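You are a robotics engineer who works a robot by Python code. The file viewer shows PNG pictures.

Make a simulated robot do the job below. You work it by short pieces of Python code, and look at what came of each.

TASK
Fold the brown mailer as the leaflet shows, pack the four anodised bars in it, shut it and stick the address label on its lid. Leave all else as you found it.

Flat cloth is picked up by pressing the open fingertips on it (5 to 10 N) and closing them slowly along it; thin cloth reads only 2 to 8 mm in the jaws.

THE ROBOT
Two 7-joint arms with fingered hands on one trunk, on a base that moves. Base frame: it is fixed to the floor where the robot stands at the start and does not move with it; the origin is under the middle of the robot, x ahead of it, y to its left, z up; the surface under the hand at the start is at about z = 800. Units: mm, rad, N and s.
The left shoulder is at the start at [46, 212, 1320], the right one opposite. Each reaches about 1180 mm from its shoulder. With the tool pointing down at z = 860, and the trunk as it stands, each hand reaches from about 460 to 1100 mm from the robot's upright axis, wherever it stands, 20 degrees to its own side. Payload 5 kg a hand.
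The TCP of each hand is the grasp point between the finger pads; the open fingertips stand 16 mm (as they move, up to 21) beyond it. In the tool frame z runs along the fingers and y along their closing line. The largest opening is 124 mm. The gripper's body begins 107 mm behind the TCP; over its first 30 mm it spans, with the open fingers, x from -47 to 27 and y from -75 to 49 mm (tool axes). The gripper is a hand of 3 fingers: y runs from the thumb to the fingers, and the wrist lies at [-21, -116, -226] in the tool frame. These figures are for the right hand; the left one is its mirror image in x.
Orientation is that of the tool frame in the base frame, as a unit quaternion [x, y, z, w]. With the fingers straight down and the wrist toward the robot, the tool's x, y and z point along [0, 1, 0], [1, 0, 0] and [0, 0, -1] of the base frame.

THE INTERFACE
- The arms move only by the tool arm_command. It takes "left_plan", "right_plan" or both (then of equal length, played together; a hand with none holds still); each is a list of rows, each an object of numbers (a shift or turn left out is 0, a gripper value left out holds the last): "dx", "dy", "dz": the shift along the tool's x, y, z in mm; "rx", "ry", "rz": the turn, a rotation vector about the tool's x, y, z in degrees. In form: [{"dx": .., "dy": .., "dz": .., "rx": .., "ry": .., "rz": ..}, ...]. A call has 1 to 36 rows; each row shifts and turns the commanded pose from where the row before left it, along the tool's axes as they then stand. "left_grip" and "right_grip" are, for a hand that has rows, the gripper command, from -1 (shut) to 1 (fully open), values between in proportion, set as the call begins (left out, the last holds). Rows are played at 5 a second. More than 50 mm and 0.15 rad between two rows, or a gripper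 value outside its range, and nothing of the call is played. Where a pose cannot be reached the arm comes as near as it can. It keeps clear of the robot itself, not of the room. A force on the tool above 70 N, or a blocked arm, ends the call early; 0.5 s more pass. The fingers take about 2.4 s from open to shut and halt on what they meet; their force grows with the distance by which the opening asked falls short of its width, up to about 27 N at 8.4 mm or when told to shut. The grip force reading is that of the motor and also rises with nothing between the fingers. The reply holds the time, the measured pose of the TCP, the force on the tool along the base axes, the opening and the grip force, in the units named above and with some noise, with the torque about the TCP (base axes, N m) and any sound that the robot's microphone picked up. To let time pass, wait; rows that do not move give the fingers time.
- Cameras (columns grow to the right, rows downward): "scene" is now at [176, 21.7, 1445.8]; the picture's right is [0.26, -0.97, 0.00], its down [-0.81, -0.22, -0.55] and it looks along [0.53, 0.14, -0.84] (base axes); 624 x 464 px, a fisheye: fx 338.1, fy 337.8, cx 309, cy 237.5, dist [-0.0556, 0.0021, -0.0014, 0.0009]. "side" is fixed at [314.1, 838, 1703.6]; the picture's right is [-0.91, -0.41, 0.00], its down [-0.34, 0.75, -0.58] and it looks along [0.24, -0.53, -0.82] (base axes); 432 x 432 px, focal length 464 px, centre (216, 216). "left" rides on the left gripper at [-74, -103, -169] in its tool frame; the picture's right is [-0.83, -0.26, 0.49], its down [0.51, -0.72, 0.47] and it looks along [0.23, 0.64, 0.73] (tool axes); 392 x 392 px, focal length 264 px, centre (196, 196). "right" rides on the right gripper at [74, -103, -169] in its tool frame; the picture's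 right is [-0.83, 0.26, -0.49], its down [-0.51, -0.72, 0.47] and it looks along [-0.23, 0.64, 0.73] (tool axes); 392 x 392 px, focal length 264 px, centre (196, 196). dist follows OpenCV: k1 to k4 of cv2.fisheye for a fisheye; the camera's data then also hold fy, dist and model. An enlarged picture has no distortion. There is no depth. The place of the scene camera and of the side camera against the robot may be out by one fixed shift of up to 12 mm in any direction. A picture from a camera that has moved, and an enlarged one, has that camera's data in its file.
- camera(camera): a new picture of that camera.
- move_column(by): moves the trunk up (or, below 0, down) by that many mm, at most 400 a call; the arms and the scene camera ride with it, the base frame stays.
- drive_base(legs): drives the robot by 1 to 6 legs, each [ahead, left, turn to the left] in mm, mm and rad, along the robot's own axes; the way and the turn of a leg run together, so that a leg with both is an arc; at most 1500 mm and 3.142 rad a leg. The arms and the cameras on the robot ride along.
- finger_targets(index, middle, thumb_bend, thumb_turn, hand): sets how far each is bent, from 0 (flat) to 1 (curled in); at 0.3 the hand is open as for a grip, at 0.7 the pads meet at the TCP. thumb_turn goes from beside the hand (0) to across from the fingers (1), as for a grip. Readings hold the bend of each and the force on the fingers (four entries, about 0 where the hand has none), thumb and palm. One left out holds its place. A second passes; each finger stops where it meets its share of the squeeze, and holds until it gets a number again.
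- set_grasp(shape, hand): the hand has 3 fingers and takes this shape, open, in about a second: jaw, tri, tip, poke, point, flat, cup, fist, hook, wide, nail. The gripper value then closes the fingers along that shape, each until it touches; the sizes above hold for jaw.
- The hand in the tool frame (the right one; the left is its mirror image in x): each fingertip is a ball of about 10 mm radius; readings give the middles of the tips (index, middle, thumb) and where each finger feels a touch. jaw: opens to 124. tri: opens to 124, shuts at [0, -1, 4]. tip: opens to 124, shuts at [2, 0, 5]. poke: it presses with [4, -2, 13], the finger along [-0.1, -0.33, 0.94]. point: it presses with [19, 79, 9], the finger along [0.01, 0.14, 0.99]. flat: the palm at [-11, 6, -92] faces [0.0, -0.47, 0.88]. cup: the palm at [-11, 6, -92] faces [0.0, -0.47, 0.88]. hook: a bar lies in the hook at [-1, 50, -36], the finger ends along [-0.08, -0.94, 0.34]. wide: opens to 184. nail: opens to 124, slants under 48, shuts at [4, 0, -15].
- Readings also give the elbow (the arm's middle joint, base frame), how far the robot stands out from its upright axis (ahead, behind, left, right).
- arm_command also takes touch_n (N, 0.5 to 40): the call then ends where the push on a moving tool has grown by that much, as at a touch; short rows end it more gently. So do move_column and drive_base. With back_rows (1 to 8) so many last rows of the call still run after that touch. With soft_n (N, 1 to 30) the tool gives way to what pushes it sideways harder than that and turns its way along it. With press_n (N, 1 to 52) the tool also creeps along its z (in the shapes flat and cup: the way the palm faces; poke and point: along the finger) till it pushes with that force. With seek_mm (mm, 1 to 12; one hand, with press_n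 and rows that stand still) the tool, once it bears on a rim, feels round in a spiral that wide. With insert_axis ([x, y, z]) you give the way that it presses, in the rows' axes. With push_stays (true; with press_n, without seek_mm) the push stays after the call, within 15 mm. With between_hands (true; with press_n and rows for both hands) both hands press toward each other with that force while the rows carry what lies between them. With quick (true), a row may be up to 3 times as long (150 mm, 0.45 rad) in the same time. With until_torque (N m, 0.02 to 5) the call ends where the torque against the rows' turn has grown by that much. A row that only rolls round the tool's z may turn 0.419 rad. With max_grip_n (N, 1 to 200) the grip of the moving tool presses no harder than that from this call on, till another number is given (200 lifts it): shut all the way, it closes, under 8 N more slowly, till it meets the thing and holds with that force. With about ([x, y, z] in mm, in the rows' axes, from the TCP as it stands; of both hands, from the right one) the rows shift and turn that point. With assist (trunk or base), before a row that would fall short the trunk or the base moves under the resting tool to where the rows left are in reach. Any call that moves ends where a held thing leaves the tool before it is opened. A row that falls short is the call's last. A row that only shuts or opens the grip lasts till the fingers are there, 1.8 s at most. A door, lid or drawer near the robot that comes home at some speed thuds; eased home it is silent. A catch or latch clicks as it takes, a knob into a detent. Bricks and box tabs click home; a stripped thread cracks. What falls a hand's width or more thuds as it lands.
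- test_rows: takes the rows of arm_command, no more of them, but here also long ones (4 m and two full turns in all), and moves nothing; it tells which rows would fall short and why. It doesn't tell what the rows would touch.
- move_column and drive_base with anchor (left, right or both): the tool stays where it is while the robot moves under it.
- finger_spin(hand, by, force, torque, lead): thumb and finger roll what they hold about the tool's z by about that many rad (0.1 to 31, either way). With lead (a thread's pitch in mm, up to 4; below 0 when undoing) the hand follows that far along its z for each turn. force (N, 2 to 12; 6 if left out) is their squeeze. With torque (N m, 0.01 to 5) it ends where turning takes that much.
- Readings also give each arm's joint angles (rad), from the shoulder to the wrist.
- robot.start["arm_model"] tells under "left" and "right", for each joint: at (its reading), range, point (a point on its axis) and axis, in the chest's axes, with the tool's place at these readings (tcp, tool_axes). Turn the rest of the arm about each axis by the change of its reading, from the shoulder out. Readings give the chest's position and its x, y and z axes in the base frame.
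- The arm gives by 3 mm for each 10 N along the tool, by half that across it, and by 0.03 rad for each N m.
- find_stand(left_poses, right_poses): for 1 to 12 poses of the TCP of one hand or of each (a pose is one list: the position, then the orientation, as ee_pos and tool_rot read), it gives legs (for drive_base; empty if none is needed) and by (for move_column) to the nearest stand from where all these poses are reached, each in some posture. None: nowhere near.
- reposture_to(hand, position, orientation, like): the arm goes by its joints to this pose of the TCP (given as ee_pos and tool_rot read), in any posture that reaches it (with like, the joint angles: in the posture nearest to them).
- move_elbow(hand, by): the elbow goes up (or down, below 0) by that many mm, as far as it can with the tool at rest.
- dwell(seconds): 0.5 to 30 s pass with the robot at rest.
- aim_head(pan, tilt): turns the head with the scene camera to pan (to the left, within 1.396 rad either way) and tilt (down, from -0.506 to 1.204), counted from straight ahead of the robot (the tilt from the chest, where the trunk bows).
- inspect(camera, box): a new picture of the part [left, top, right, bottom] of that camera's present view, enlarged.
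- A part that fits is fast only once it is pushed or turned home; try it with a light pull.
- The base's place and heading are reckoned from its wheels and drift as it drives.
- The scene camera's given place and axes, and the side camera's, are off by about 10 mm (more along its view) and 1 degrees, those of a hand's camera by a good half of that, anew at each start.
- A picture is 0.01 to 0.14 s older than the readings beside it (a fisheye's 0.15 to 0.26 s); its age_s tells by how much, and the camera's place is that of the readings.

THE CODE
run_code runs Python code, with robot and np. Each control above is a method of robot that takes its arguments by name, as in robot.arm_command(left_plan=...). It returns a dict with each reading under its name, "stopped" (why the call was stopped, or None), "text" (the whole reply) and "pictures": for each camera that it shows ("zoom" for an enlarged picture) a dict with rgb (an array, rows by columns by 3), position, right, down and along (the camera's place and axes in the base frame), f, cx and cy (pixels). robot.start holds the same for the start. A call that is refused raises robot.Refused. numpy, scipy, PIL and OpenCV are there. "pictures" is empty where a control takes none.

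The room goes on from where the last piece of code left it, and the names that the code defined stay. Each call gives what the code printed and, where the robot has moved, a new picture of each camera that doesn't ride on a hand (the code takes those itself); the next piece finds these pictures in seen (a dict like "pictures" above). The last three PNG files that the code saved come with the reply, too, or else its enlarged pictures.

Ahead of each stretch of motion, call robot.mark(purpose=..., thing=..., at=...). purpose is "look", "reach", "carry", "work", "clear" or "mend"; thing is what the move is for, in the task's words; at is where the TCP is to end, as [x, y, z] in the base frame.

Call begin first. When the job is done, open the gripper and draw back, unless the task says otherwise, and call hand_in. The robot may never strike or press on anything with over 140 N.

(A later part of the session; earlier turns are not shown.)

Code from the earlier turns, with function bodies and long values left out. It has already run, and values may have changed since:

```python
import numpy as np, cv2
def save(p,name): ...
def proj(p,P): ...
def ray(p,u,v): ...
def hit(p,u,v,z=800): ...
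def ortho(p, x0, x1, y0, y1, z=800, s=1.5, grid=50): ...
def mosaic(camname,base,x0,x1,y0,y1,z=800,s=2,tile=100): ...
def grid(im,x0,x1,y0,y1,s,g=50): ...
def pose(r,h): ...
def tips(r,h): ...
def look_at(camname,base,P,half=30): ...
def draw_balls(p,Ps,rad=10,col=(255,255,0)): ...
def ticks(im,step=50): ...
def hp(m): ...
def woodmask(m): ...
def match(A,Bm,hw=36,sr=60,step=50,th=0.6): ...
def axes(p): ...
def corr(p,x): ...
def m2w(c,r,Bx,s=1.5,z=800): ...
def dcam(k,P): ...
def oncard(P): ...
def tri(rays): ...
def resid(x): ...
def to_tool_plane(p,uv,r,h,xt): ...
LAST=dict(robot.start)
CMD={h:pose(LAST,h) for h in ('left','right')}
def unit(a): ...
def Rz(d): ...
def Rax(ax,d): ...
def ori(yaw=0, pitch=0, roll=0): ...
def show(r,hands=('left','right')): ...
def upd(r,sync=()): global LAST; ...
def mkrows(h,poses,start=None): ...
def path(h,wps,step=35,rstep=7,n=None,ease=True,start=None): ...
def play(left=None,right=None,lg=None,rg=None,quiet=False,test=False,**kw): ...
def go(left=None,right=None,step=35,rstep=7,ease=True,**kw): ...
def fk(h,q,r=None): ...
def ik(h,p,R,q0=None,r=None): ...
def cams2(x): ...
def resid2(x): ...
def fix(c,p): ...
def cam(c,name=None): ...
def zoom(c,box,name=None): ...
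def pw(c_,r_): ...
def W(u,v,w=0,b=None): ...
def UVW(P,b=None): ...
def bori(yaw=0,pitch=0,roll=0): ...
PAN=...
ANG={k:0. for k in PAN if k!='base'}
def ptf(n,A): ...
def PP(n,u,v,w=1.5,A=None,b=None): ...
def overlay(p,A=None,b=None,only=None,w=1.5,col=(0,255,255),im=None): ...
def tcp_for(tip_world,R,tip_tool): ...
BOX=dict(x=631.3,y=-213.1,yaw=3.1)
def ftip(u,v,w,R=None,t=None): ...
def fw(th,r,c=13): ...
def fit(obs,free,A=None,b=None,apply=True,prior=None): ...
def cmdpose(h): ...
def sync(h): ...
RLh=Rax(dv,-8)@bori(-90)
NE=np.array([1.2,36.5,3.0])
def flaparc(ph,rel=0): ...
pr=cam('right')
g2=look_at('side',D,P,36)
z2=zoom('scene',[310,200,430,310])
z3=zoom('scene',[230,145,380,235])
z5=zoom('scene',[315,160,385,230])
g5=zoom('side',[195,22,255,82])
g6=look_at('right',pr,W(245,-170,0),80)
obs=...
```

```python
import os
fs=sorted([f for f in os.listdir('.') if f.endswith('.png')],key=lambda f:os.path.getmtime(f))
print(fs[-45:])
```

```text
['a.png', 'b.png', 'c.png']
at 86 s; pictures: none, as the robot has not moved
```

```python
du=Rz(BOX['yaw'])@np.array([1.,0,0]);dv=Rz(BOX['yaw'])@np.array([0,1.,0]);ANG['flapR']=0
RS=bori(-90,-23)
robot.mark(purpose='mend',thing='lid flap of the mailer',at=ftip(246,-180,1,RS,NE)[0].tolist())
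r=go(right=[ftip(245,-183,24,RS,NE),ftip(246,-186,6,RS,NE),ftip(246,-184,0.8,RS,NE)],step=10)
ax=(RS.T@dv).tolist()
r=play(right=[CMD['right']]*5,press_n=4,insert_axis=ax,push_stays=True)
p0,Rc=CMD['right'];print('cmd nail',UVW(p0+Rc@NE),r.get('right_touch'),UVW(tips(r,'right'))[0])
if r['stopped'] is None and r['right_contact_force'][1]<-2.5:
    robot.mark(purpose='work',thing='lid flap of the mailer',at=flaparc(10).tolist())
    r=play(right=[(flaparc(ph),Rc) for ph in (.7,2,3.5,5,6.5,8,9.3,10,10)],press_n=4,insert_axis=ax,push_stays=True)
    print('cmd nail',UVW(CMD['right'][0]+Rc@NE),r.get('right_touch'),UVW(tips(r,'right'))[0])
pr=cam('right');D=cam('side');P=tips(r,'right')[0]
g1=look_at('right',pr,P,45);g5=zoom('side',[195,22,255,82])
save(cv2.convertScaleAbs(g1['rgb'],alpha=1.8),'a.png');save(ticks(cv2.resize(g5['rgb'],None,fx=2,fy=2,interpolation=cv2.INTER_CUBIC)),'b.png')
```

```text
t=87.7 stopped: None
  right [ 834.1 -361.4  818.5] F [-0.3, -0.1, -0.1] gap 55.8 ff [0.0, 0.1, 0.1, 0.1, 0.0, 0.1] tips [[836.4, -399.8, 810.8], [821.1, -379.4, 872.4], [836.5, -328.8, 842.6]]
t=89.2 stopped: None
  right [ 835.2 -357.9  818.7] F [0.3, -3.7, 0.8] gap 55.9 ff [3.8, 0.1, 0.1, 0.0, 0.0, 0.0] tips [[835.5, -398.0, 810.0], [822.1, -375.8, 872.6], [837.5, -325.3, 842.8]]
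cmd nail [ 245.85 -179.08    1.13] [[-5.7, 37.5, 1.6], None, None] [ 246.27 -188.61    9.97]
t=91.5 stopped: None
  right [ 834.5 -357.3  829.5] F [0.6, -4.9, 1.0] gap 55.5 ff [4.4, 0.0, 0.0, 0.0, 0.0, 0.0] tips [[836.5, -394.8, 822.9], [821.4, -375.2, 883.4], [836.8, -324.7, 853.6]]
cmd nail [ 245.85 -179.83   13.46] [[-4.6, 34.2, 2.4], None, None] [ 247.27 -185.46   22.94]
at 91 s; pictures: scene, side, a.png, b.png
```

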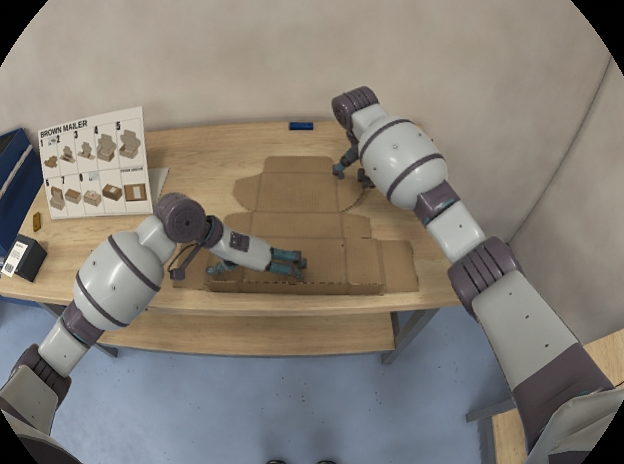

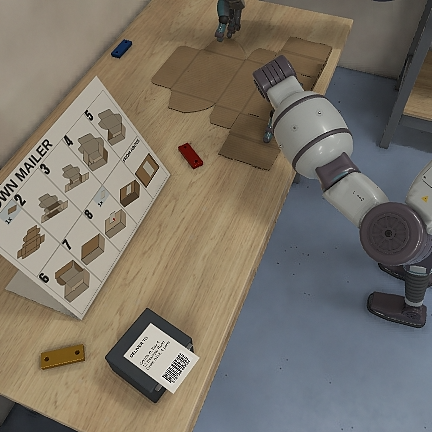

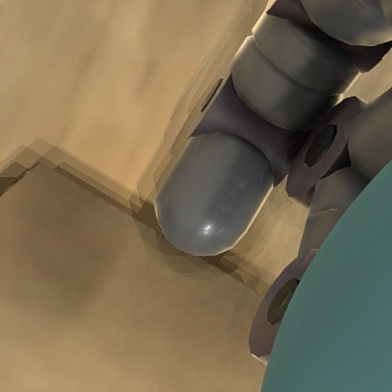

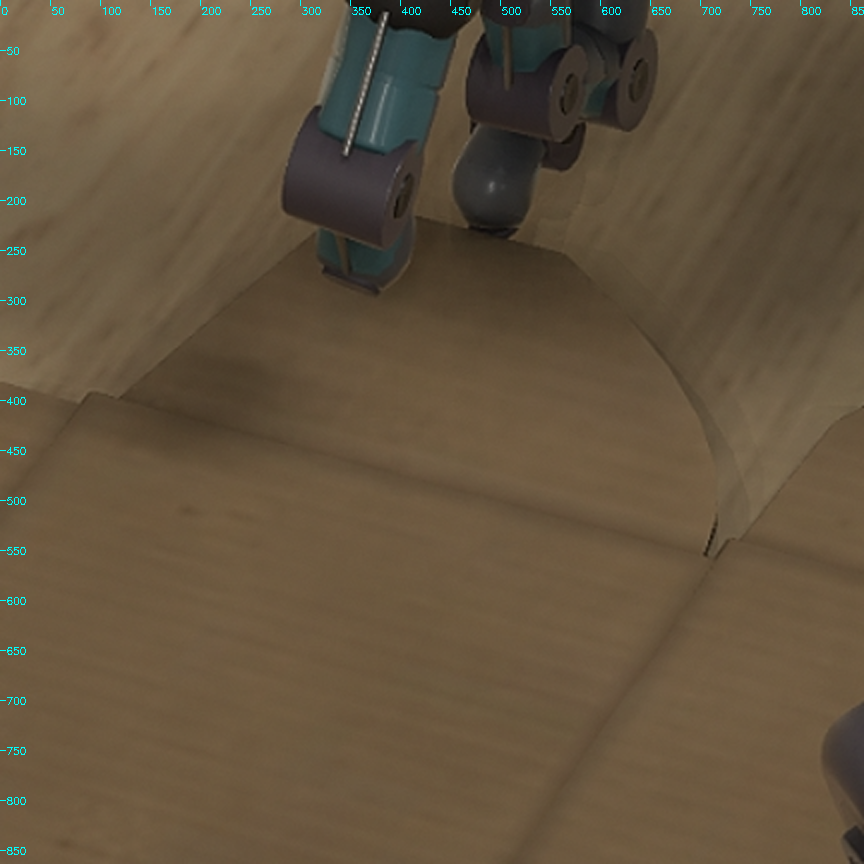

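```python
p0=CMD['right'][0]-(flaparc(10)-p0)
robot.mark(purpose='work',thing='lid flap of the mailer',at=flaparc(38).tolist())
r=play(right=[(flaparc(ph),Rc) for ph in (11,13,15.5,18,20.5,23,25.5,28,30.5,33,35,37,38,38)],press_n=4,insert_axis=ax,push_stays=True)
print('cmd nail',UVW(CMD['right'][0]+Rc@NE),r.get('right_touch'),UVW(tips(r,'right'))[0])
g5=zoom('side',[195,18,255,78]);save(ticks(cv2.resize(g5['rgb'],None,fx=2,fy=2,interpolation=cv2.INTER_CUBIC)),'b.png')
z5=zoom('scene',[315,160,385,230]);ANG['flapR']=38;save(overlay(z5,w=3),'a.png')
```

```text
t=94.6 stopped: None
  right [ 834.9 -331.4  863.2] F [0.1, 0.2, 0.2] gap 55.3 ff [0.0, 0.0, 0.0, 0.1, 0.1, 0.0] tips [[836.9, -368.9, 856.6], [821.9, -349.4, 917.1], [837.3, -298.8, 887.3]]
cmd nail [ 245.8  -154.17   44.88] None [ 247.54 -159.55   56.56]
at 95 s; pictures: scene, side, b.png, a.png
```

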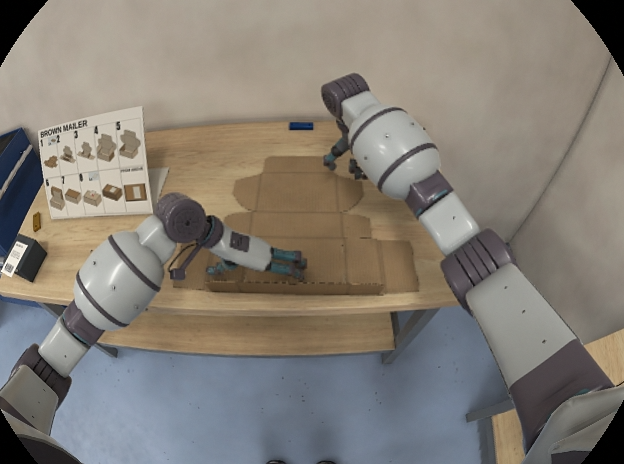

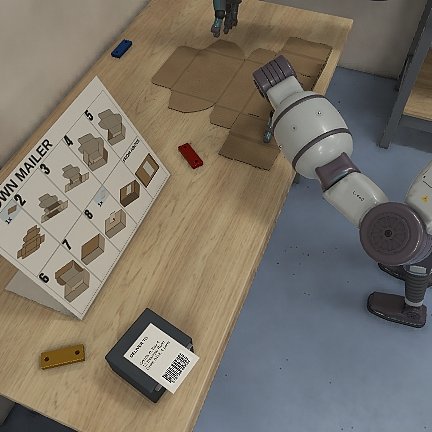

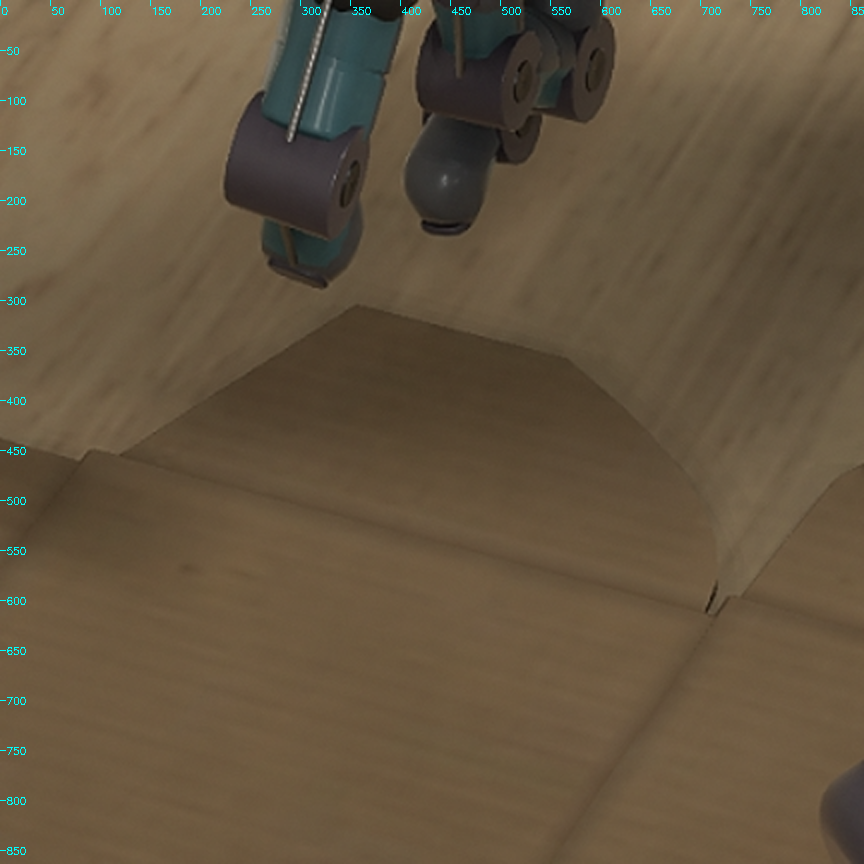

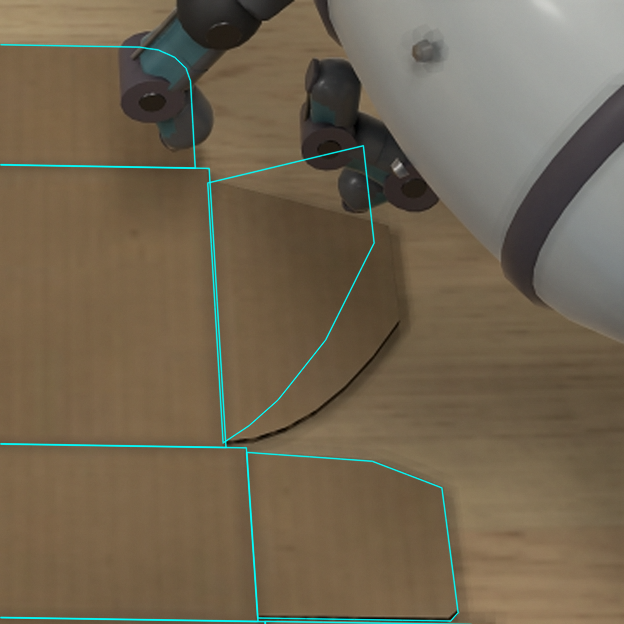

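```python
ANG['flapR']=0
robot.mark(purpose='mend',thing='lid flap of the mailer',at=ftip(246,-180,1,RS,NE)[0].tolist())
sync('left');lp,lR=CMD['left'];print(lp,pose(LAST,'left')[0])
Rp=path('right',[ftip(245,-178,30,RS,NE),ftip(246,-186,8,RS,NE),ftip(246,-182.5,0.6,RS,NE)],step=11)
r=play([(lp-[0,0,3*(i+1)/len(Rp)],lR) for i in range(len(Rp))],Rp)
if r['stopped'] is None and r['left_contact_force'][2]>20:
    p0,Rc=ftip(246,-182.5,0.6,RS,NE)
    robot.mark(purpose='work',thing='lid flap of the mailer',at=flaparc(42).tolist())
    ps=[(p0,Rc)]*5+[(flaparc(ph),Rc) for ph in (1,3,5.5,8,11,14,17,20,23,26,29,32,35,38,40.5,42,42)]
    r=play(right=ps,press_n=5.5,insert_axis=ax,push_stays=True)
    print('cmd nail',UVW(CMD['right'][0]+Rc@NE),'ff',UVW(flaparc(42)+Rc@NE),r.get('right_touch'),UVW(tips(r,'right'))[0])
g5=zoom('side',[195,18,255,78]);save(ticks(cv2.resize(g5['rgb'],None,fx=2,fy=2,interpolation=cv2.INTER_CUBIC)),'b.png')
z5=zoom('scene',[315,160,385,230]);save(overlay(z5,w=3),'a.png')
```

```text
[ 565.83 -121.17  783.  ] [ 566.5 -121.7  793. ]
t=96.6 stopped: None
  left [ 566.7 -121.2  793.2] F [-0.5, 4.8, 26.0] gap 183.2 ff [1.1, 12.5, 0.1, 0.0, 12.3, 0.0] tips [[554.6, -221.6, 812.1], [578.6, -222.6, 814.7], [564.0, -18.2, 811.2]]
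  right [ 834.5 -360.6  818.2] F [0.5, -0.5, -0.1] gap 55.3 ff [0.0, 0.0, 0.1, 0.1, 0.1, 0.1] tips [[836.5, -398.1, 811.6], [821.5, -378.6, 872.1], [836.9, -328.0, 842.3]]
t=101.4 stopped: None
  right [ 835.2 -326.5  865.8] F [0.4, -0.3, -0.6] gap 55.5 ff [0.1, 0.0, 0.1, 0.0, 0.1, 0.1] tips [[837.2, -364.0, 859.2], [822.2, -344.5, 919.7], [837.6, -293.9, 889.9]]
cmd nail [ 246.79 -149.84   48.06] ff [ 246.   -164.37   47.84] None [ 247.84 -154.65   59.16]
at 101 s; pictures: scene, side, b.png, a.png
```

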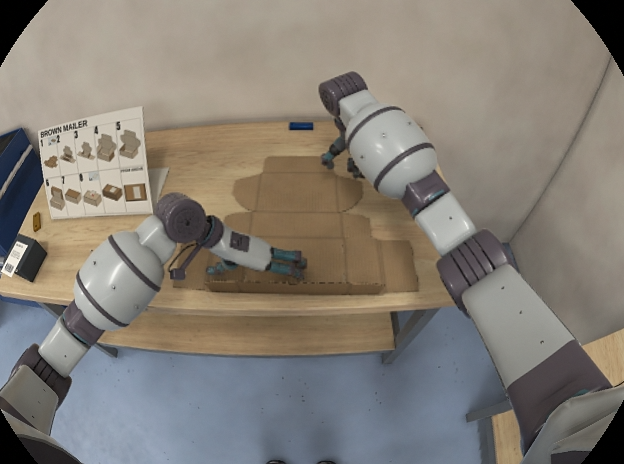

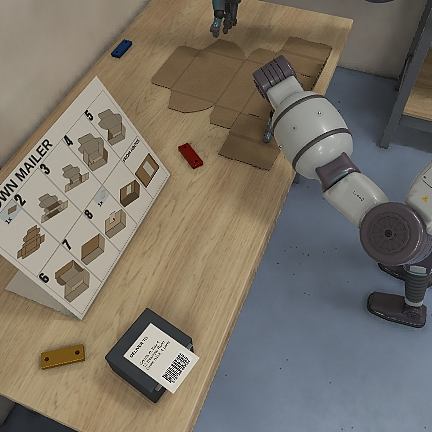

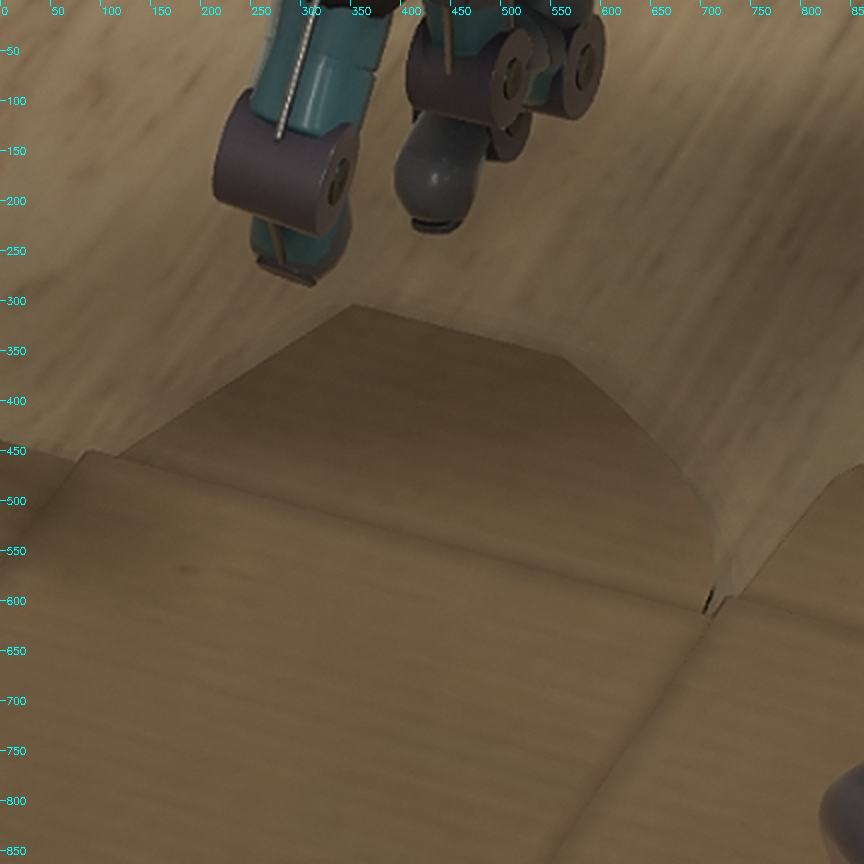

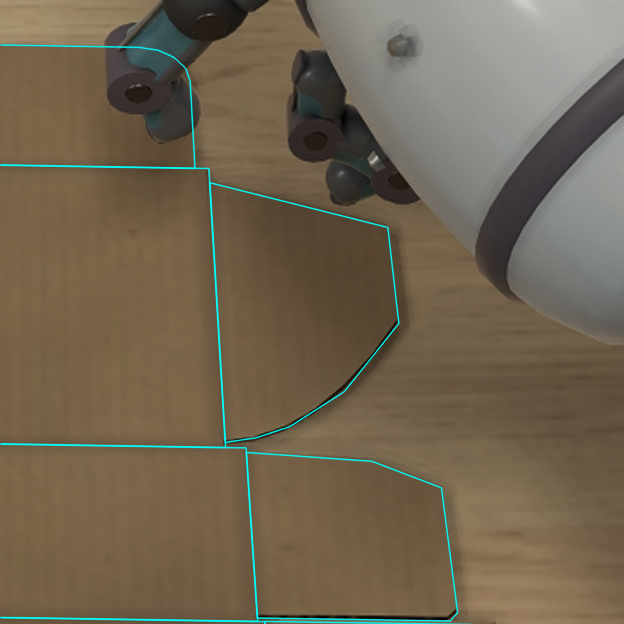

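```python
def chain(base,L,dirs,x0,x1):
    pts=[np.array([x0,base[0],base[1]])];tot=np.cumsum(L)/sum(L)
    for l,a,t in zip(L,dirs,tot):
        pts.append(np.array([x0+(x1-x0)*t,pts[-1][1]+l*np.sin(np.radians(a)),pts[-1][2]+l*np.cos(np.radians(a))]))
    return pts
def fit_chain(base,L,dirs,tip,x0):
    p=chain(base,L,dirs,x0,tip[0]);e=np.array(tip)-p[-1];t=np.r_[0,np.cumsum(L)]/sum(L)
    return [a+e*k for a,k in zip(p,t)]
def hand_spheres(h,tp,bend):
    m=np.array([1,1,1.]) if h=='right' else np.array([-1,1,1.]);tp=[np.array(t)*m for t in tp];out=[]
    bi,bm=bend[0],bend[1]
    di=[np.interp(bi,[0,.3,.7,1],v) for v in ([52,18,8,-10],[52,21,-30,-90],[52,20,-52,-150])]
    dm=[np.interp(bm,[0,.3,.7,1],v) for v in ([49.5,35,10,-8],[49.5,5.6,-38,-90],[49.5,-25,-68,-160])]
    for n,c,rs in (('index',fit_chain((37,-94),[52,31,20],di,tp[0],12),[13,12,11,9.5]),('middle',fit_chain((45,-97),[57,35,22],dm,tp[1],-14),[13,12.5,11,9.5])):
        for i in range(3):
            for t in (0,.33,.66): out.append((n+str(i),c[i]*(1-t)+c[i+1]*t,rs[i] if t==0 else 10))
        out.append((n+'tip',c[3],9.5))
    b=np.array([2,-35,-115.]);d=tp[2]-b;L=np.linalg.norm(d);bul=np.sqrt(max(123**2-L**2,0))*.42
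    nn=unit(np.cross(np.cross(d,[0,-1,0.3]),d)) if tp[2][0]<30 else unit([1,-.3,-.5])
    c=[b,b+d*.46+nn*bul,b+d*.8+nn*bul*.75,tp[2]]
    for i,(r0,r1) in enumerate([(19,15),(15,11),(13,11)]):
        for t in (0,.33,.66): out.append(('thumb'+str(i),c[i]*(1-t)+c[i+1]*t,r0 if (t==0 or i==0) else r1))
    out.append(('thumbtip',c[3],11))
    for t in np.linspace(0,1,5):
        for x in (-16,6): out.append(('palm',np.array([x,22-68*t,-105-42*t]),21))
    out+=[('flange',np.array([-18,-72,-168.]),42),('wrist',np.array([-21,-116,-226.]),60),('cam',np.array([80,-112,-180.]),24),('camarm',np.array([35,-95,-175.]),10)]
    return [(n,p*m,r) for n,p,r in out]
def pdist(Ps,n,A,b):
    Rm,t=ptf(n,A);q=(np.array([UVW(P,b) for P in Ps])-t)@Rm;poly=np.array(PAN[n][3],np.float32)
    d=np.array([max(-cv2.pointPolygonTest(poly,(float(a),float(c)),True),0) for a,c in q[:,:2]])
    return np.hypot(d,np.maximum(np.abs(q[:,2]-1.5)-1.5,0))
def world_sph(h,ps,tp=None,bend=None,q=None):
    sp=hand_spheres(h,tp if tp is not None else LAST[h+'_fingertips'],bend if bend is not None else LAST[h+'_bend']);p,R=ps
    out=[(n,p+R@c,r) for n,c,r in sp]
    if q is not None:
        pts=fk(h,q)[2];e=unit(pts[3]-pts[5])
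        out+=[('forearm',pts[5]+e*s,r) for s,r in ((70,55),(130,72),(180,80),(230,72),(300,50),(370,50),(440,60))]
    return out
def clear(h,ps,A=None,b=None,tp=None,bend=None,q=None,lim=12,skip=(),other=None):
    A=A or ANG;b=b or BOX;sp=world_sph(h,ps,tp,bend,q);P=np.array([s[1] for s in sp]);r=np.array([s[2] for s in sp]);res=[]
    ds={n:pdist(P,n,A,b)-r for n in PAN if n not in skip}
    edge=467.4+(90-P[:,1])*.0352
    ds['table']=np.sqrt(np.maximum(edge-P[:,0],0)**2+np.maximum(-665-P[:,1],0)**2+np.maximum(P[:,2]-800,0)**2)-r
    if other is not None:
        Q=np.array([s[1] for s in other]);rq=np.array([s[2] for s in other]);ds['otherhand']=(np.linalg.norm(P[:,None]-Q[None],axis=2)-rq).min(1)-r
    for n,d in ds.items():
        i=d.argmin()
        if d[i]<lim: res.append('%s-%s %.0f'%(n,sp[i][0],d[i]))
    return res
JAW={'right':([[9,71,4],[-16,72,5],[0,-72,2]],[.3,.3]),'left':([[-9,71,4],[16,72,5],[0,-72,2]],[.3,.3])}
CUS=([[12,95,-10],[-15,104,-1],[52,69,-58]],[.15,.15])
def bw(th,r,c=10.5):
    t=np.radians(th);return (77.3+r*np.cos(t)+c*np.sin(t),1.5+r*np.sin(t)-c*np.cos(t))
def Rlid(rho,sig,yw): return Rax(-dv,rho)@bori(-90+yw,-(139.5-sig))
Lhold=(W(-107,-70,18),bori(0,0))
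q=LAST['right_joint angles'];ql=ik('left',*Lhold)[0];print(ql)
oth=world_sph('left',Lhold,*JAW['left'],q=ql)
for th,r_,rho,sig,yw in [(14,130,0,22,-15),(25,120,15,18,-5),(35,100,30,12,5),(45,80,42,6,12),(60,66,52,2,16),(80,62,68,-3,16),(100,62,85,-6,16),(120,62,100,-8,16),(136,62,112,-10,16)]:
    u,w=bw(th,r_);ps=ftip(u,-80,w,Rlid(rho,sig,yw),CUS[0][1]);q,e,pts=ik('right',*ps,q);A=dict(ANG,back=th,front=88)
    print(th,q,round(e,1),'wrist',pts[5].round(),'elb',pts[3].round(),clear('right',ps,A,None,*CUS,q=q,other=oth),'L',clear('left',Lhold,A,None,*JAW['left'],skip=('base',)))
```

```text
[ 0.26 -0.01 -0.61  2.18 -0.39 -1.57  0.48]
14 [ 0.78  0.02  0.29  1.23  1.3  -1.6   1.67] 0.0 wrist [ 711. -578.  914.] elb [ 284. -459.  904.] ['lid-index2 -1', 'flapR-thumb2 -13', 'table-middle1 4'] L ['front-index0 9', 'table-middletip 4']
25 [ 0.83  0.05  0.29  1.12  1.42 -1.75  1.34] 0.0 wrist [ 729. -594.  902.] elb [ 303. -473.  917.] ['lid-middletip -0', 'flapR-thumb2 -7'] L ['front-index0 9', 'table-middletip 4']
35 [ 0.89  0.09  0.25  0.99  1.47 -1.91  1.02] 0.0 wrist [ 753. -600.  893.] elb [ 326. -490.  935.] ['lid-middletip -1', 'flapR-thumb1 -5'] L ['front-index0 9', 'table-middletip 4']
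45 [ 0.93  0.15  0.13  0.91  1.54 -1.99  0.78] 0.0 wrist [ 771. -598.  894.] elb [ 339. -513.  949.] ['back-middletip -0', 'lid-middletip -0', 'flapR-thumb1 1'] L ['front-index0 9', 'table-middletip 4']
60 [ 0.92  0.22 -0.02  0.95  1.64 -1.99  0.64] 0.0 wrist [ 771. -593.  906.] elb [ 334. -539.  951.] ['back-middletip -1', 'lid-indextip 4', 'flapR-index2 8'] L ['front-index0 9', 'table-middletip 4']
80 [ 0.88  0.25 -0.08  1.04  1.68 -1.99  0.41] 0.0 wrist [ 758. -590.  918.] elb [ 317. -554.  943.] ['back-middletip -1', 'lid-indextip 7'] L ['front-index0 9', 'table-middletip 4']
100 [ 0.81  0.27 -0.08  1.19  1.64 -1.97  0.19] 0.0 wrist [ 733. -587.  938.] elb [ 291. -564.  928.] ['back-middletip -1', 'lid-indextip 9'] L ['front-index0 9', 'table-middletip 4']
120 [ 0.74  0.29 -0.07  1.33  1.59 -1.92 -0.01] 0.0 wrist [ 701. -585.  950.] elb [ 259. -574.  913.] ['back-middletip -1', 'lid-middletip 10'] L ['front-index0 9', 'table-middletip 4']
136 [ 0.68  0.31 -0.07  1.42  1.54 -1.88 -0.19] 0.0 wrist [ 676. -582.  955.] elb [ 236. -582.  904.] ['back-middletip -1', 'lid-middletip 10'] L ['front-index0 9', 'lid-middle0 1', 'tuck-flange 3', 'table-middletip 4']
at 101 s; pictures: none, as the robot has not moved
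```

```python
z2=zoom('scene',[310,200,430,310]);save(ticks(overlay(z2)),'a.png')
Lw=[(W(-24,88,45),RLh),(W(-40,60,112),bori(-75)),(W(-72,-45,118),bori(-18)),(W(-77,-80,108),bori(0))]
Rw=[(W(232,-200,95),bori(-95,-62)),ftip(215,-235,42,Rlid(0,22,-15),CUS[0][1])]
n=max(len(path('left',Lw)),len(path('right',Rw)));Lp=path('left',Lw,n=n);Rp=path('right',Rw,n=n)
ANG['front']=88
for a,b_ in zip(Lp,Rp): print(clear('left',a,lim=10),clear('right',b_,lim=10))
t=play(Lp,Rp,test=True)
```

```text
['base-indextip 2', 'outL-thumbtip 2', 'spL-thumbtip 4', 'inL-thumbtip 9', 'table-indextip 5'] []
[] []
[] []
[] []
[] []
[] []
[] []
[] []
[] []
[] []
[] []
[] []
[] []
[] []
[] []
[] []
[] []
every row is in reach
left fingertips at the last pose, as now bent (base frame): [[613.0, -298.0, 927.0], [614.0, -274.0, 927.0], [409.0, -289.0, 928.0]]
right fingertips at the last pose, as now bent (base frame): [[811.0, -485.0, 898.0], [780.0, -541.0, 912.0], [801.0, -520.0, 965.0]]
at 101 s; pictures: scene, side, a.png
```

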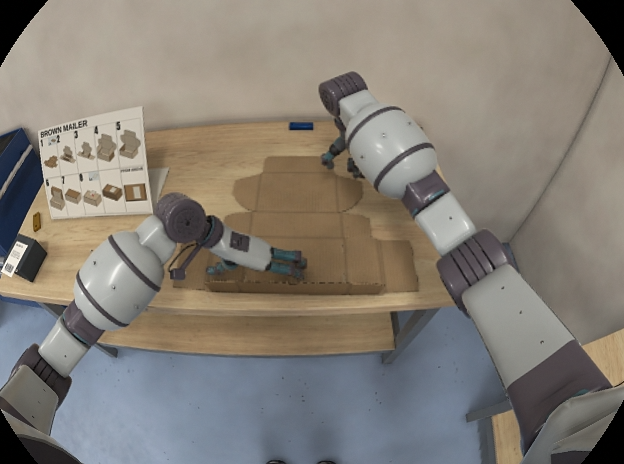

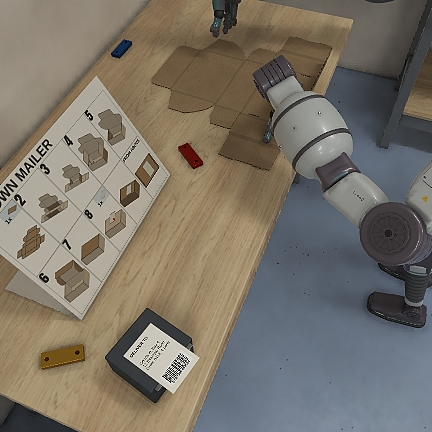

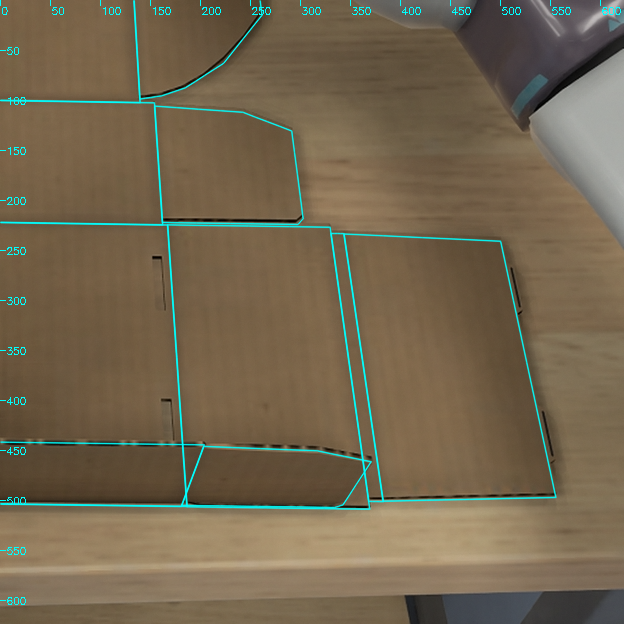

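```python
ANG['front']=82
Lw=[(W(-22,88,45),RLh),(W(-40,60,112),bori(-75)),(W(-78,-45,118),bori(-18)),(W(-84,-80,108),bori(0))]
Lp=path('left',Lw,n=n)
robot.mark(purpose='reach',thing='front wall of the mailer',at=W(-84,-80,108).tolist())
r=play(Lp,Rp)
if r['stopped'] is None:
    r=upd(robot.set_grasp(shape='jaw',hand='left'))
    r=upd(robot.finger_targets(index=0.15,middle=0.15,thumb_bend=0.1,thumb_turn=0.0,hand='right'));show(r)
    print(r['right_fingertips'],r['right_bend'],UVW(tips(r,'right')),r['right_joint angles'],r['right_elbow'])
z2=zoom('scene',[230,140,470,330]);save(ticks(overlay(z2)),'a.png')
```

```text
t=105.9 stopped: None
  left [ 506.4 -288.4  907.8] F [-0.3, 0.0, -0.7] gap 183.9 ff [0.0, 0.0, 0.0, 0.0, 0.1, 0.0] tips [[607.4, -298.4, 928.0], [607.9, -273.6, 926.2], [403.6, -288.0, 927.3]]
  right [ 806.6 -493.5  935.7] F [0.1, 0.8, -0.1] gap 55.5 ff [0.1, 0.0, 0.0, 0.0, 0.1, 0.1] tips [[811.8, -484.5, 897.3], [780.7, -540.7, 913.4], [801.6, -519.7, 966.3]]
t=108.1 stopped: None
  left [ 506.4 -288.4  907.7] F [-0.7, -0.1, -0.2] gap 118.5 ff [0.0, 0.0, 0.0, 0.1, 0.0, 0.0] tips [[577.6, -297.5, 903.4], [578.4, -274.1, 902.3], [434.2, -287.8, 905.5]]
  right [ 806.7 -493.5  935.6] F [-0.1, 0.6, 0.6] gap 135.5 ff [0.0, 0.0, 0.0, 0.0, 0.0, 0.0] tips [[823.7, -469.8, 876.0], [788.0, -507.7, 912.3], [805.9, -536.7, 1010.1]]
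[[10.0, 65.5, -3.1], [-14.5, 12.1, -27.2], [10.8, -85.4, -3.0]] [0.37, 0.78, 0.24, 0.98] [[ 234.59 -260.46   76.04]
 [ 198.92 -298.49  112.29]
 [ 216.92 -327.37  210.14]] [0.859, 0.251, 0.297, 1.061, 1.47, -1.696, 1.616] [309.1, -568.4, 937.7]
at 108 s; pictures: scene, side, a.png
```

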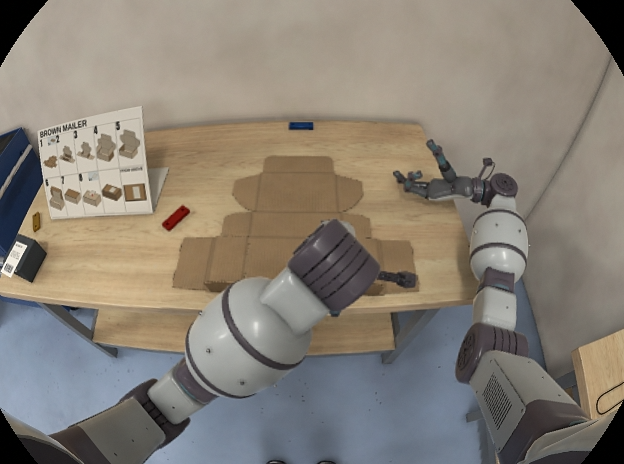

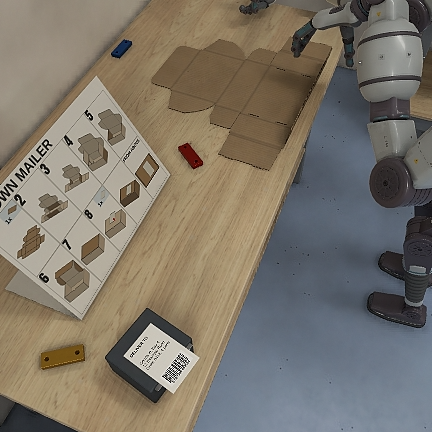

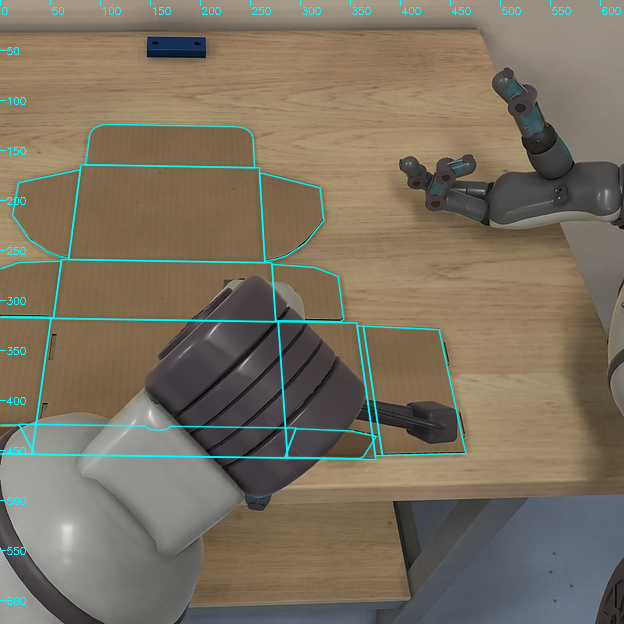

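```python
RP=bori(0,-8)
robot.mark(purpose='reach',thing='front wall of the mailer',at=W(-84,-80,50).tolist())
r=go(left=[(W(-86,-80,75),RP),(W(-84.5,-80,52),RP)],step=14,lg=-0.4)
r=play(left=[CMD['left']]*2,lg=-1,max_grip_n=18)
print(r['left_touch'],r['left_gripper_force'],UVW(tips(r,'left')))
print(r['right_fingertips'],r['right_bend'],UVW(tips(r,'right')))
```

```text
t=109.8 stopped: None
  left [ 502.9 -288.5  853.1] F [-1.2, 0.5, 0.3] gap 43.8 ff [0.0, 0.1, 0.0, 0.0, 0.1, 0.0] tips [[532.0, -296.7, 844.4], [534.0, -272.5, 843.7], [471.7, -289.5, 854.4]]
t=112.4 stopped: None
  left [ 503.  -288.4  853.1] F [0.4, -0.7, -0.2] gap 1.6 ff [7.3, 7.0, 0.0, 0.1, 14.0, 0.0] tips [[512.4, -297.5, 848.1], [512.4, -272.5, 847.1], [493.7, -289.1, 851.3]]
[[-7.6, 2.7, 5.8], [16.4, 3.7, 5.6], [-1.2, -0.7, 2.3]] 17.7 [[-77.02 -88.77  48.1 ]
 [-77.13 -63.77  47.1 ]
 [-95.82 -80.46  51.26]]
[[12.1, 98.6, -9.1], [-15.0, 102.4, -3.0], [125.9, -65.3, -81.2]] [0.14, 0.15, 0.11, 0.17] [[ 239.53 -251.25   44.06]
 [ 215.16 -237.41   43.39]
 [ 313.41 -415.32  156.48]]
at 112 s; pictures: scene, side
```

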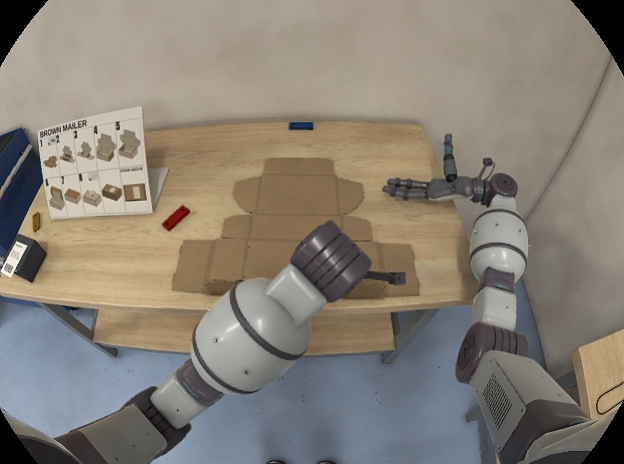

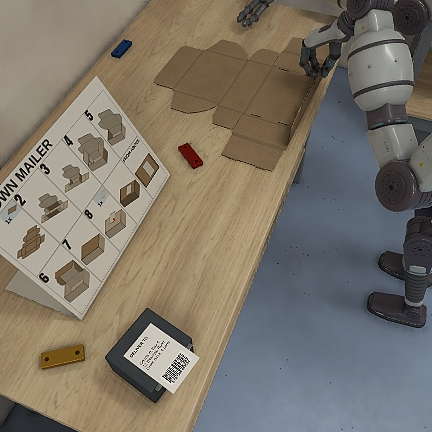

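```python
lp0,lR0=CMD['left'];piv=W(0,125,0)
def tilt(a,extra=0):
    Rm=Rax(du,-a);return (piv+Rm@(lp0-piv)+[0,0,extra],Rm@lR0)
print(tilt(10,4)[0]-lp0)
robot.mark(purpose='work',thing='brown mailer',at=tilt(10,4)[0].tolist())
r=play(left=[tilt(a,a*.4) for a in (1,3,5.5,8,9.5,10,10)])
print(r['left_ft_torque'],r['right_fingertips'])
S=cam('scene');D=cam('side')
z5=zoom('scene',[310,150,420,260]);save(ticks(z5['rgb']),'a.png')
g5=zoom('side',[150,15,270,135]);save(ticks(cv2.resize(g5['rgb'],None,fx=2,fy=2,interpolation=cv2.INTER_CUBIC)),'b.png')
pr=cam('right');save(pr,'c.png')
```

```text
[ 0.02 12.14 38.81]
t=113.9 stopped: None
  left [ 504.  -274.9  890.3] F [0.6, 0.3, -0.6] gap 1.9 ff [6.9, 6.9, 0.1, 0.0, 14.0, 0.0] tips [[513.5, -284.7, 886.9], [512.1, -259.9, 882.5], [494.7, -276.0, 888.6]]
[0.05, -0.04, -0.06] [[12.1, 98.6, -9.1], [-15.0, 102.4, -3.0], [134.0, -53.6, -108.0]]
at 114 s; pictures: scene, side, a.png, b.png, c.png
```

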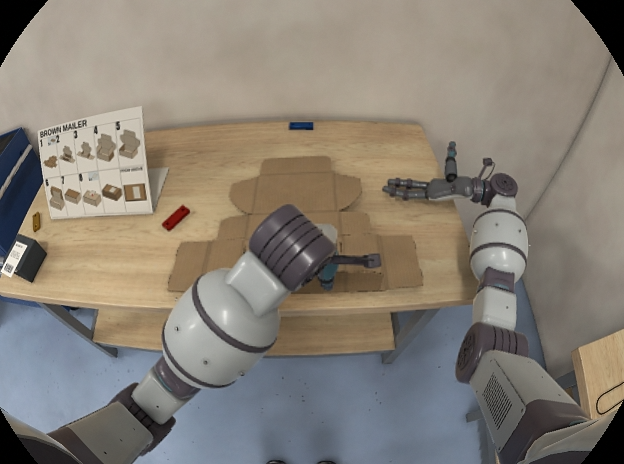

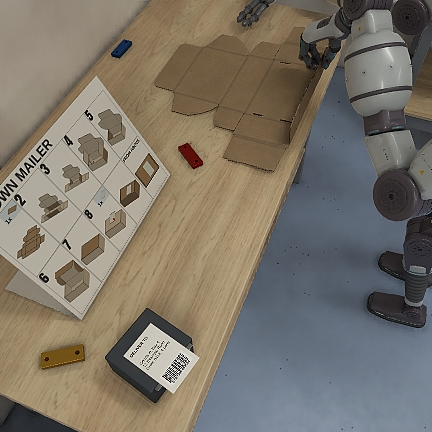

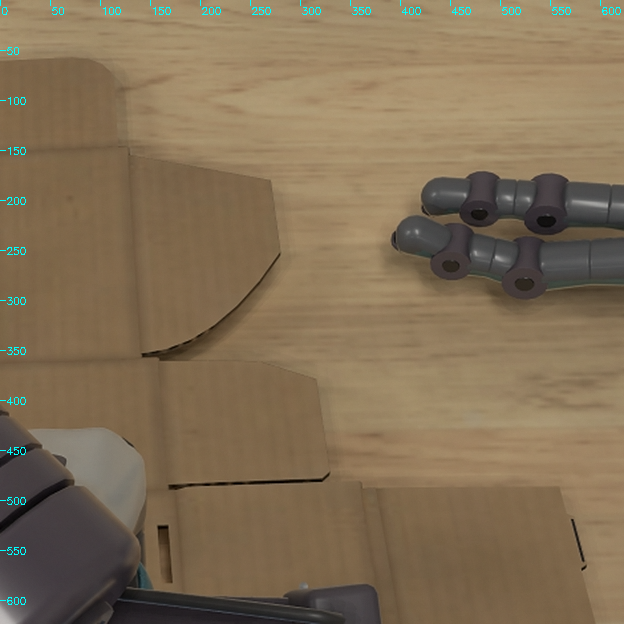

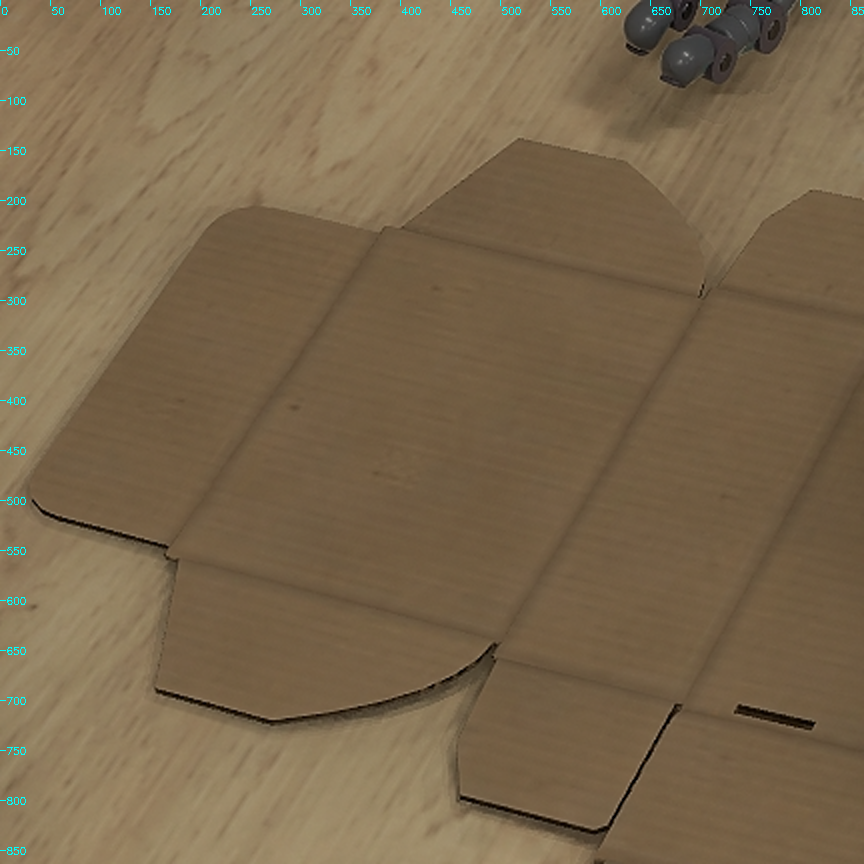

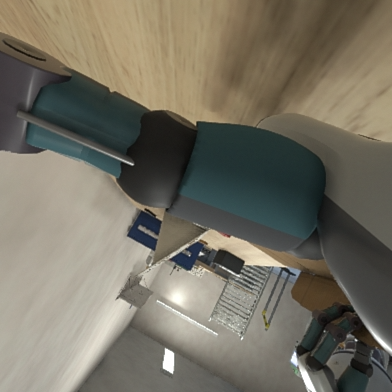

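```python
def T2(*ob):
    P,e=tri([(p['position'],ray(p,*uv)) for p,uv in ob]);return UVW(P).round(1),np.abs(e).max().round(1)
print('flap far',T2((z5,(271,180)),(g5,(259.5,69.5))))
print('flap near',T2((z5,(280,252)),(g5,(312.5,80.5))))
print('lid corner',T2((z5,(129,147)),(g5,(192.5,113))))
print('hinge',T2((z5,(141,353)),(g5,(349,148))))
print('ear',T2((z5,(316,378)),(g5,(406,95))))
```

```text
flap far (array([ 261.9, -169.8,   29.3]), np.float64(0.6))
flap near (array([ 210.8, -169.8,   31.2]), np.float64(1.2))
lid corner (array([294.4, -99.8,  20.4]), np.float64(0.9))
hinge (array([147.7, -99.4,  26.8]), np.float64(0.9))
ear (array([ 127.4, -178.5,   34.4]), np.float64(0.6))
at 114 s; pictures: none, as the robot has not moved
```

```python
CUS=([[12.1,98.6,-9.1],[-15,102.4,-3],[134,-54,-108]],[.14,.15]);MTc=np.array(CUS[0][1])
Re=Rlid(0,26,-13)
for w in (18,22): print(clear('right',ftip(195,-190,w,Re,MTc),None,None,*CUS,q=ik('right',*ftip(195,-190,w,Re,MTc))[0],skip=tuple(PAN)))
robot.mark(purpose='reach',thing='lid of the mailer',at=ftip(198,-72,21,Re,MTc)[0].tolist())
Lp=[tilt(a,a*.4) for a in (11,13,15,16,16)]
Rp=path('right',[ftip(197,-215,24,Re,MTc),ftip(196,-190,20,Re,MTc)],n=5)
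r=play(Lp,Rp)
S=cam('scene');D=cam('side')
z5=zoom('scene',[310,150,420,260]);save(ticks(z5['rgb']),'a.png')
g5=zoom('side',[150,15,270,135]);save(ticks(cv2.resize(g5['rgb'],None,fx=2,fy=2,interpolation=cv2.INTER_CUBIC)),'b.png')
```

```text
['table-middle2 2']
['table-middle2 6']
t=115.4 stopped: None
  left [ 505.  -266.   912.6] F [0.5, 0.3, -0.6] gap 1.8 ff [6.9, 6.5, 0.1, 0.0, 13.4, 0.0] tips [[513.9, -275.0, 909.2], [513.3, -253.6, 904.2], [495.7, -267.2, 911.0]]
  right [ 791.5 -439.4  914.5] F [-0.4, 0.6, -0.9] gap 201.5 ff [0.0, 0.1, 0.0, 0.1, 0.1, 0.1] tips [[810.7, -412.3, 820.4], [785.9, -399.2, 819.2], [894.5, -587.1, 921.5]]
at 115 s; pictures: scene, side, a.png, b.png
```

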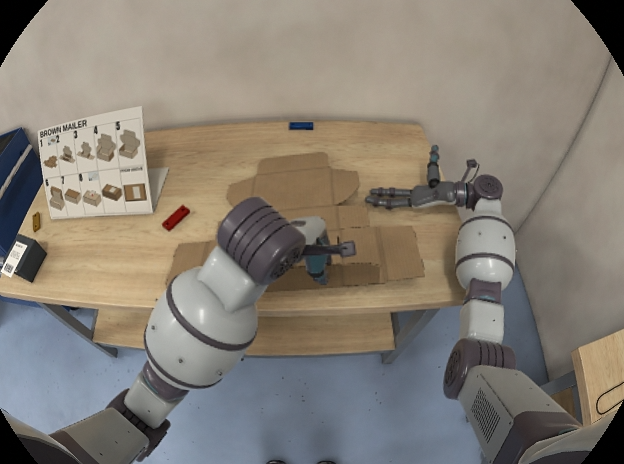

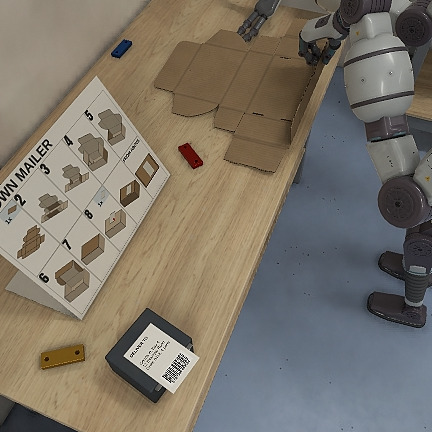

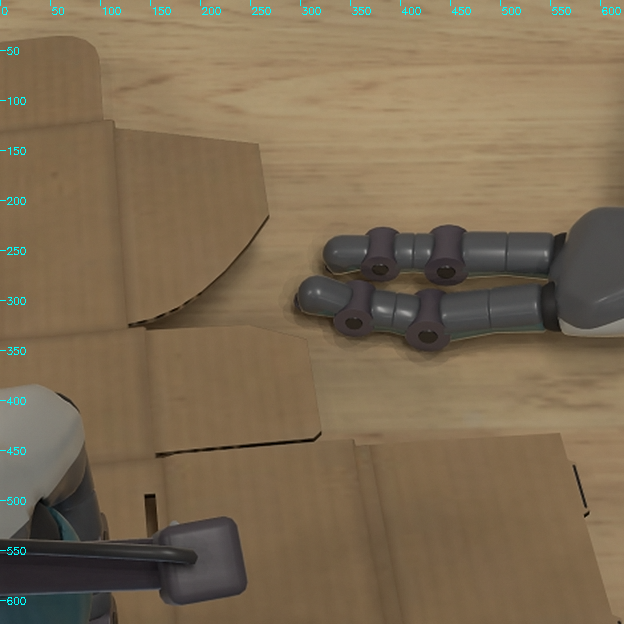

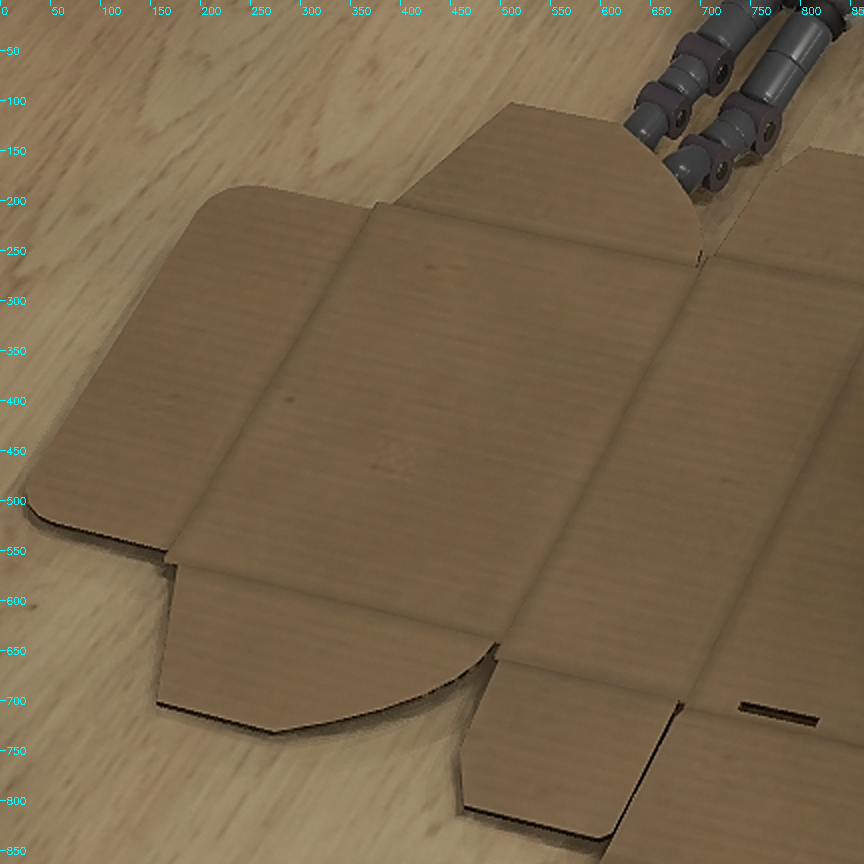

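```python
Rp=path('right',[ftip(197,-140,20,Re,MTc),ftip(198,-74,21,Rlid(0,23,-13),MTc)],n=7)
Lp=[tilt(16,6.4)]*5+[tilt(a,a*.4) for a in (15,12,8.5,5,2,0.5,0)]
robot.mark(purpose='work',thing='lid of the mailer',at=Rp[-1][0].tolist())
r=play(Lp,Rp)
S=cam('scene');D=cam('side')
z5=zoom('scene',[300,150,440,300]);save(ticks(z5['rgb']),'a.png')
g5=zoom('side',[150,15,330,175]);save(ticks(cv2.resize(g5['rgb'],None,fx=2,fy=2,interpolation=cv2.INTER_CUBIC)),'b.png')
```

```text
t=118.2 stopped: None
  left [ 505.8 -288.9  852.5] F [0.9, 0.6, 5.7] gap 1.7 ff [11.0, 4.1, 0.0, 0.0, 15.3, 0.1] tips [[514.7, -296.6, 846.7], [514.0, -273.1, 845.9], [496.5, -289.7, 850.6]]
  right [ 791.7 -329.7  913.9] F [-0.7, -0.4, -0.5] gap 203.2 ff [0.8, 0.0, 0.0, 0.0, 0.0, 0.1] tips [[813.4, -300.9, 813.7], [787.1, -284.5, 820.9], [894.8, -477.6, 914.0]]
at 118 s; pictures: scene, side, a.png, b.png
```

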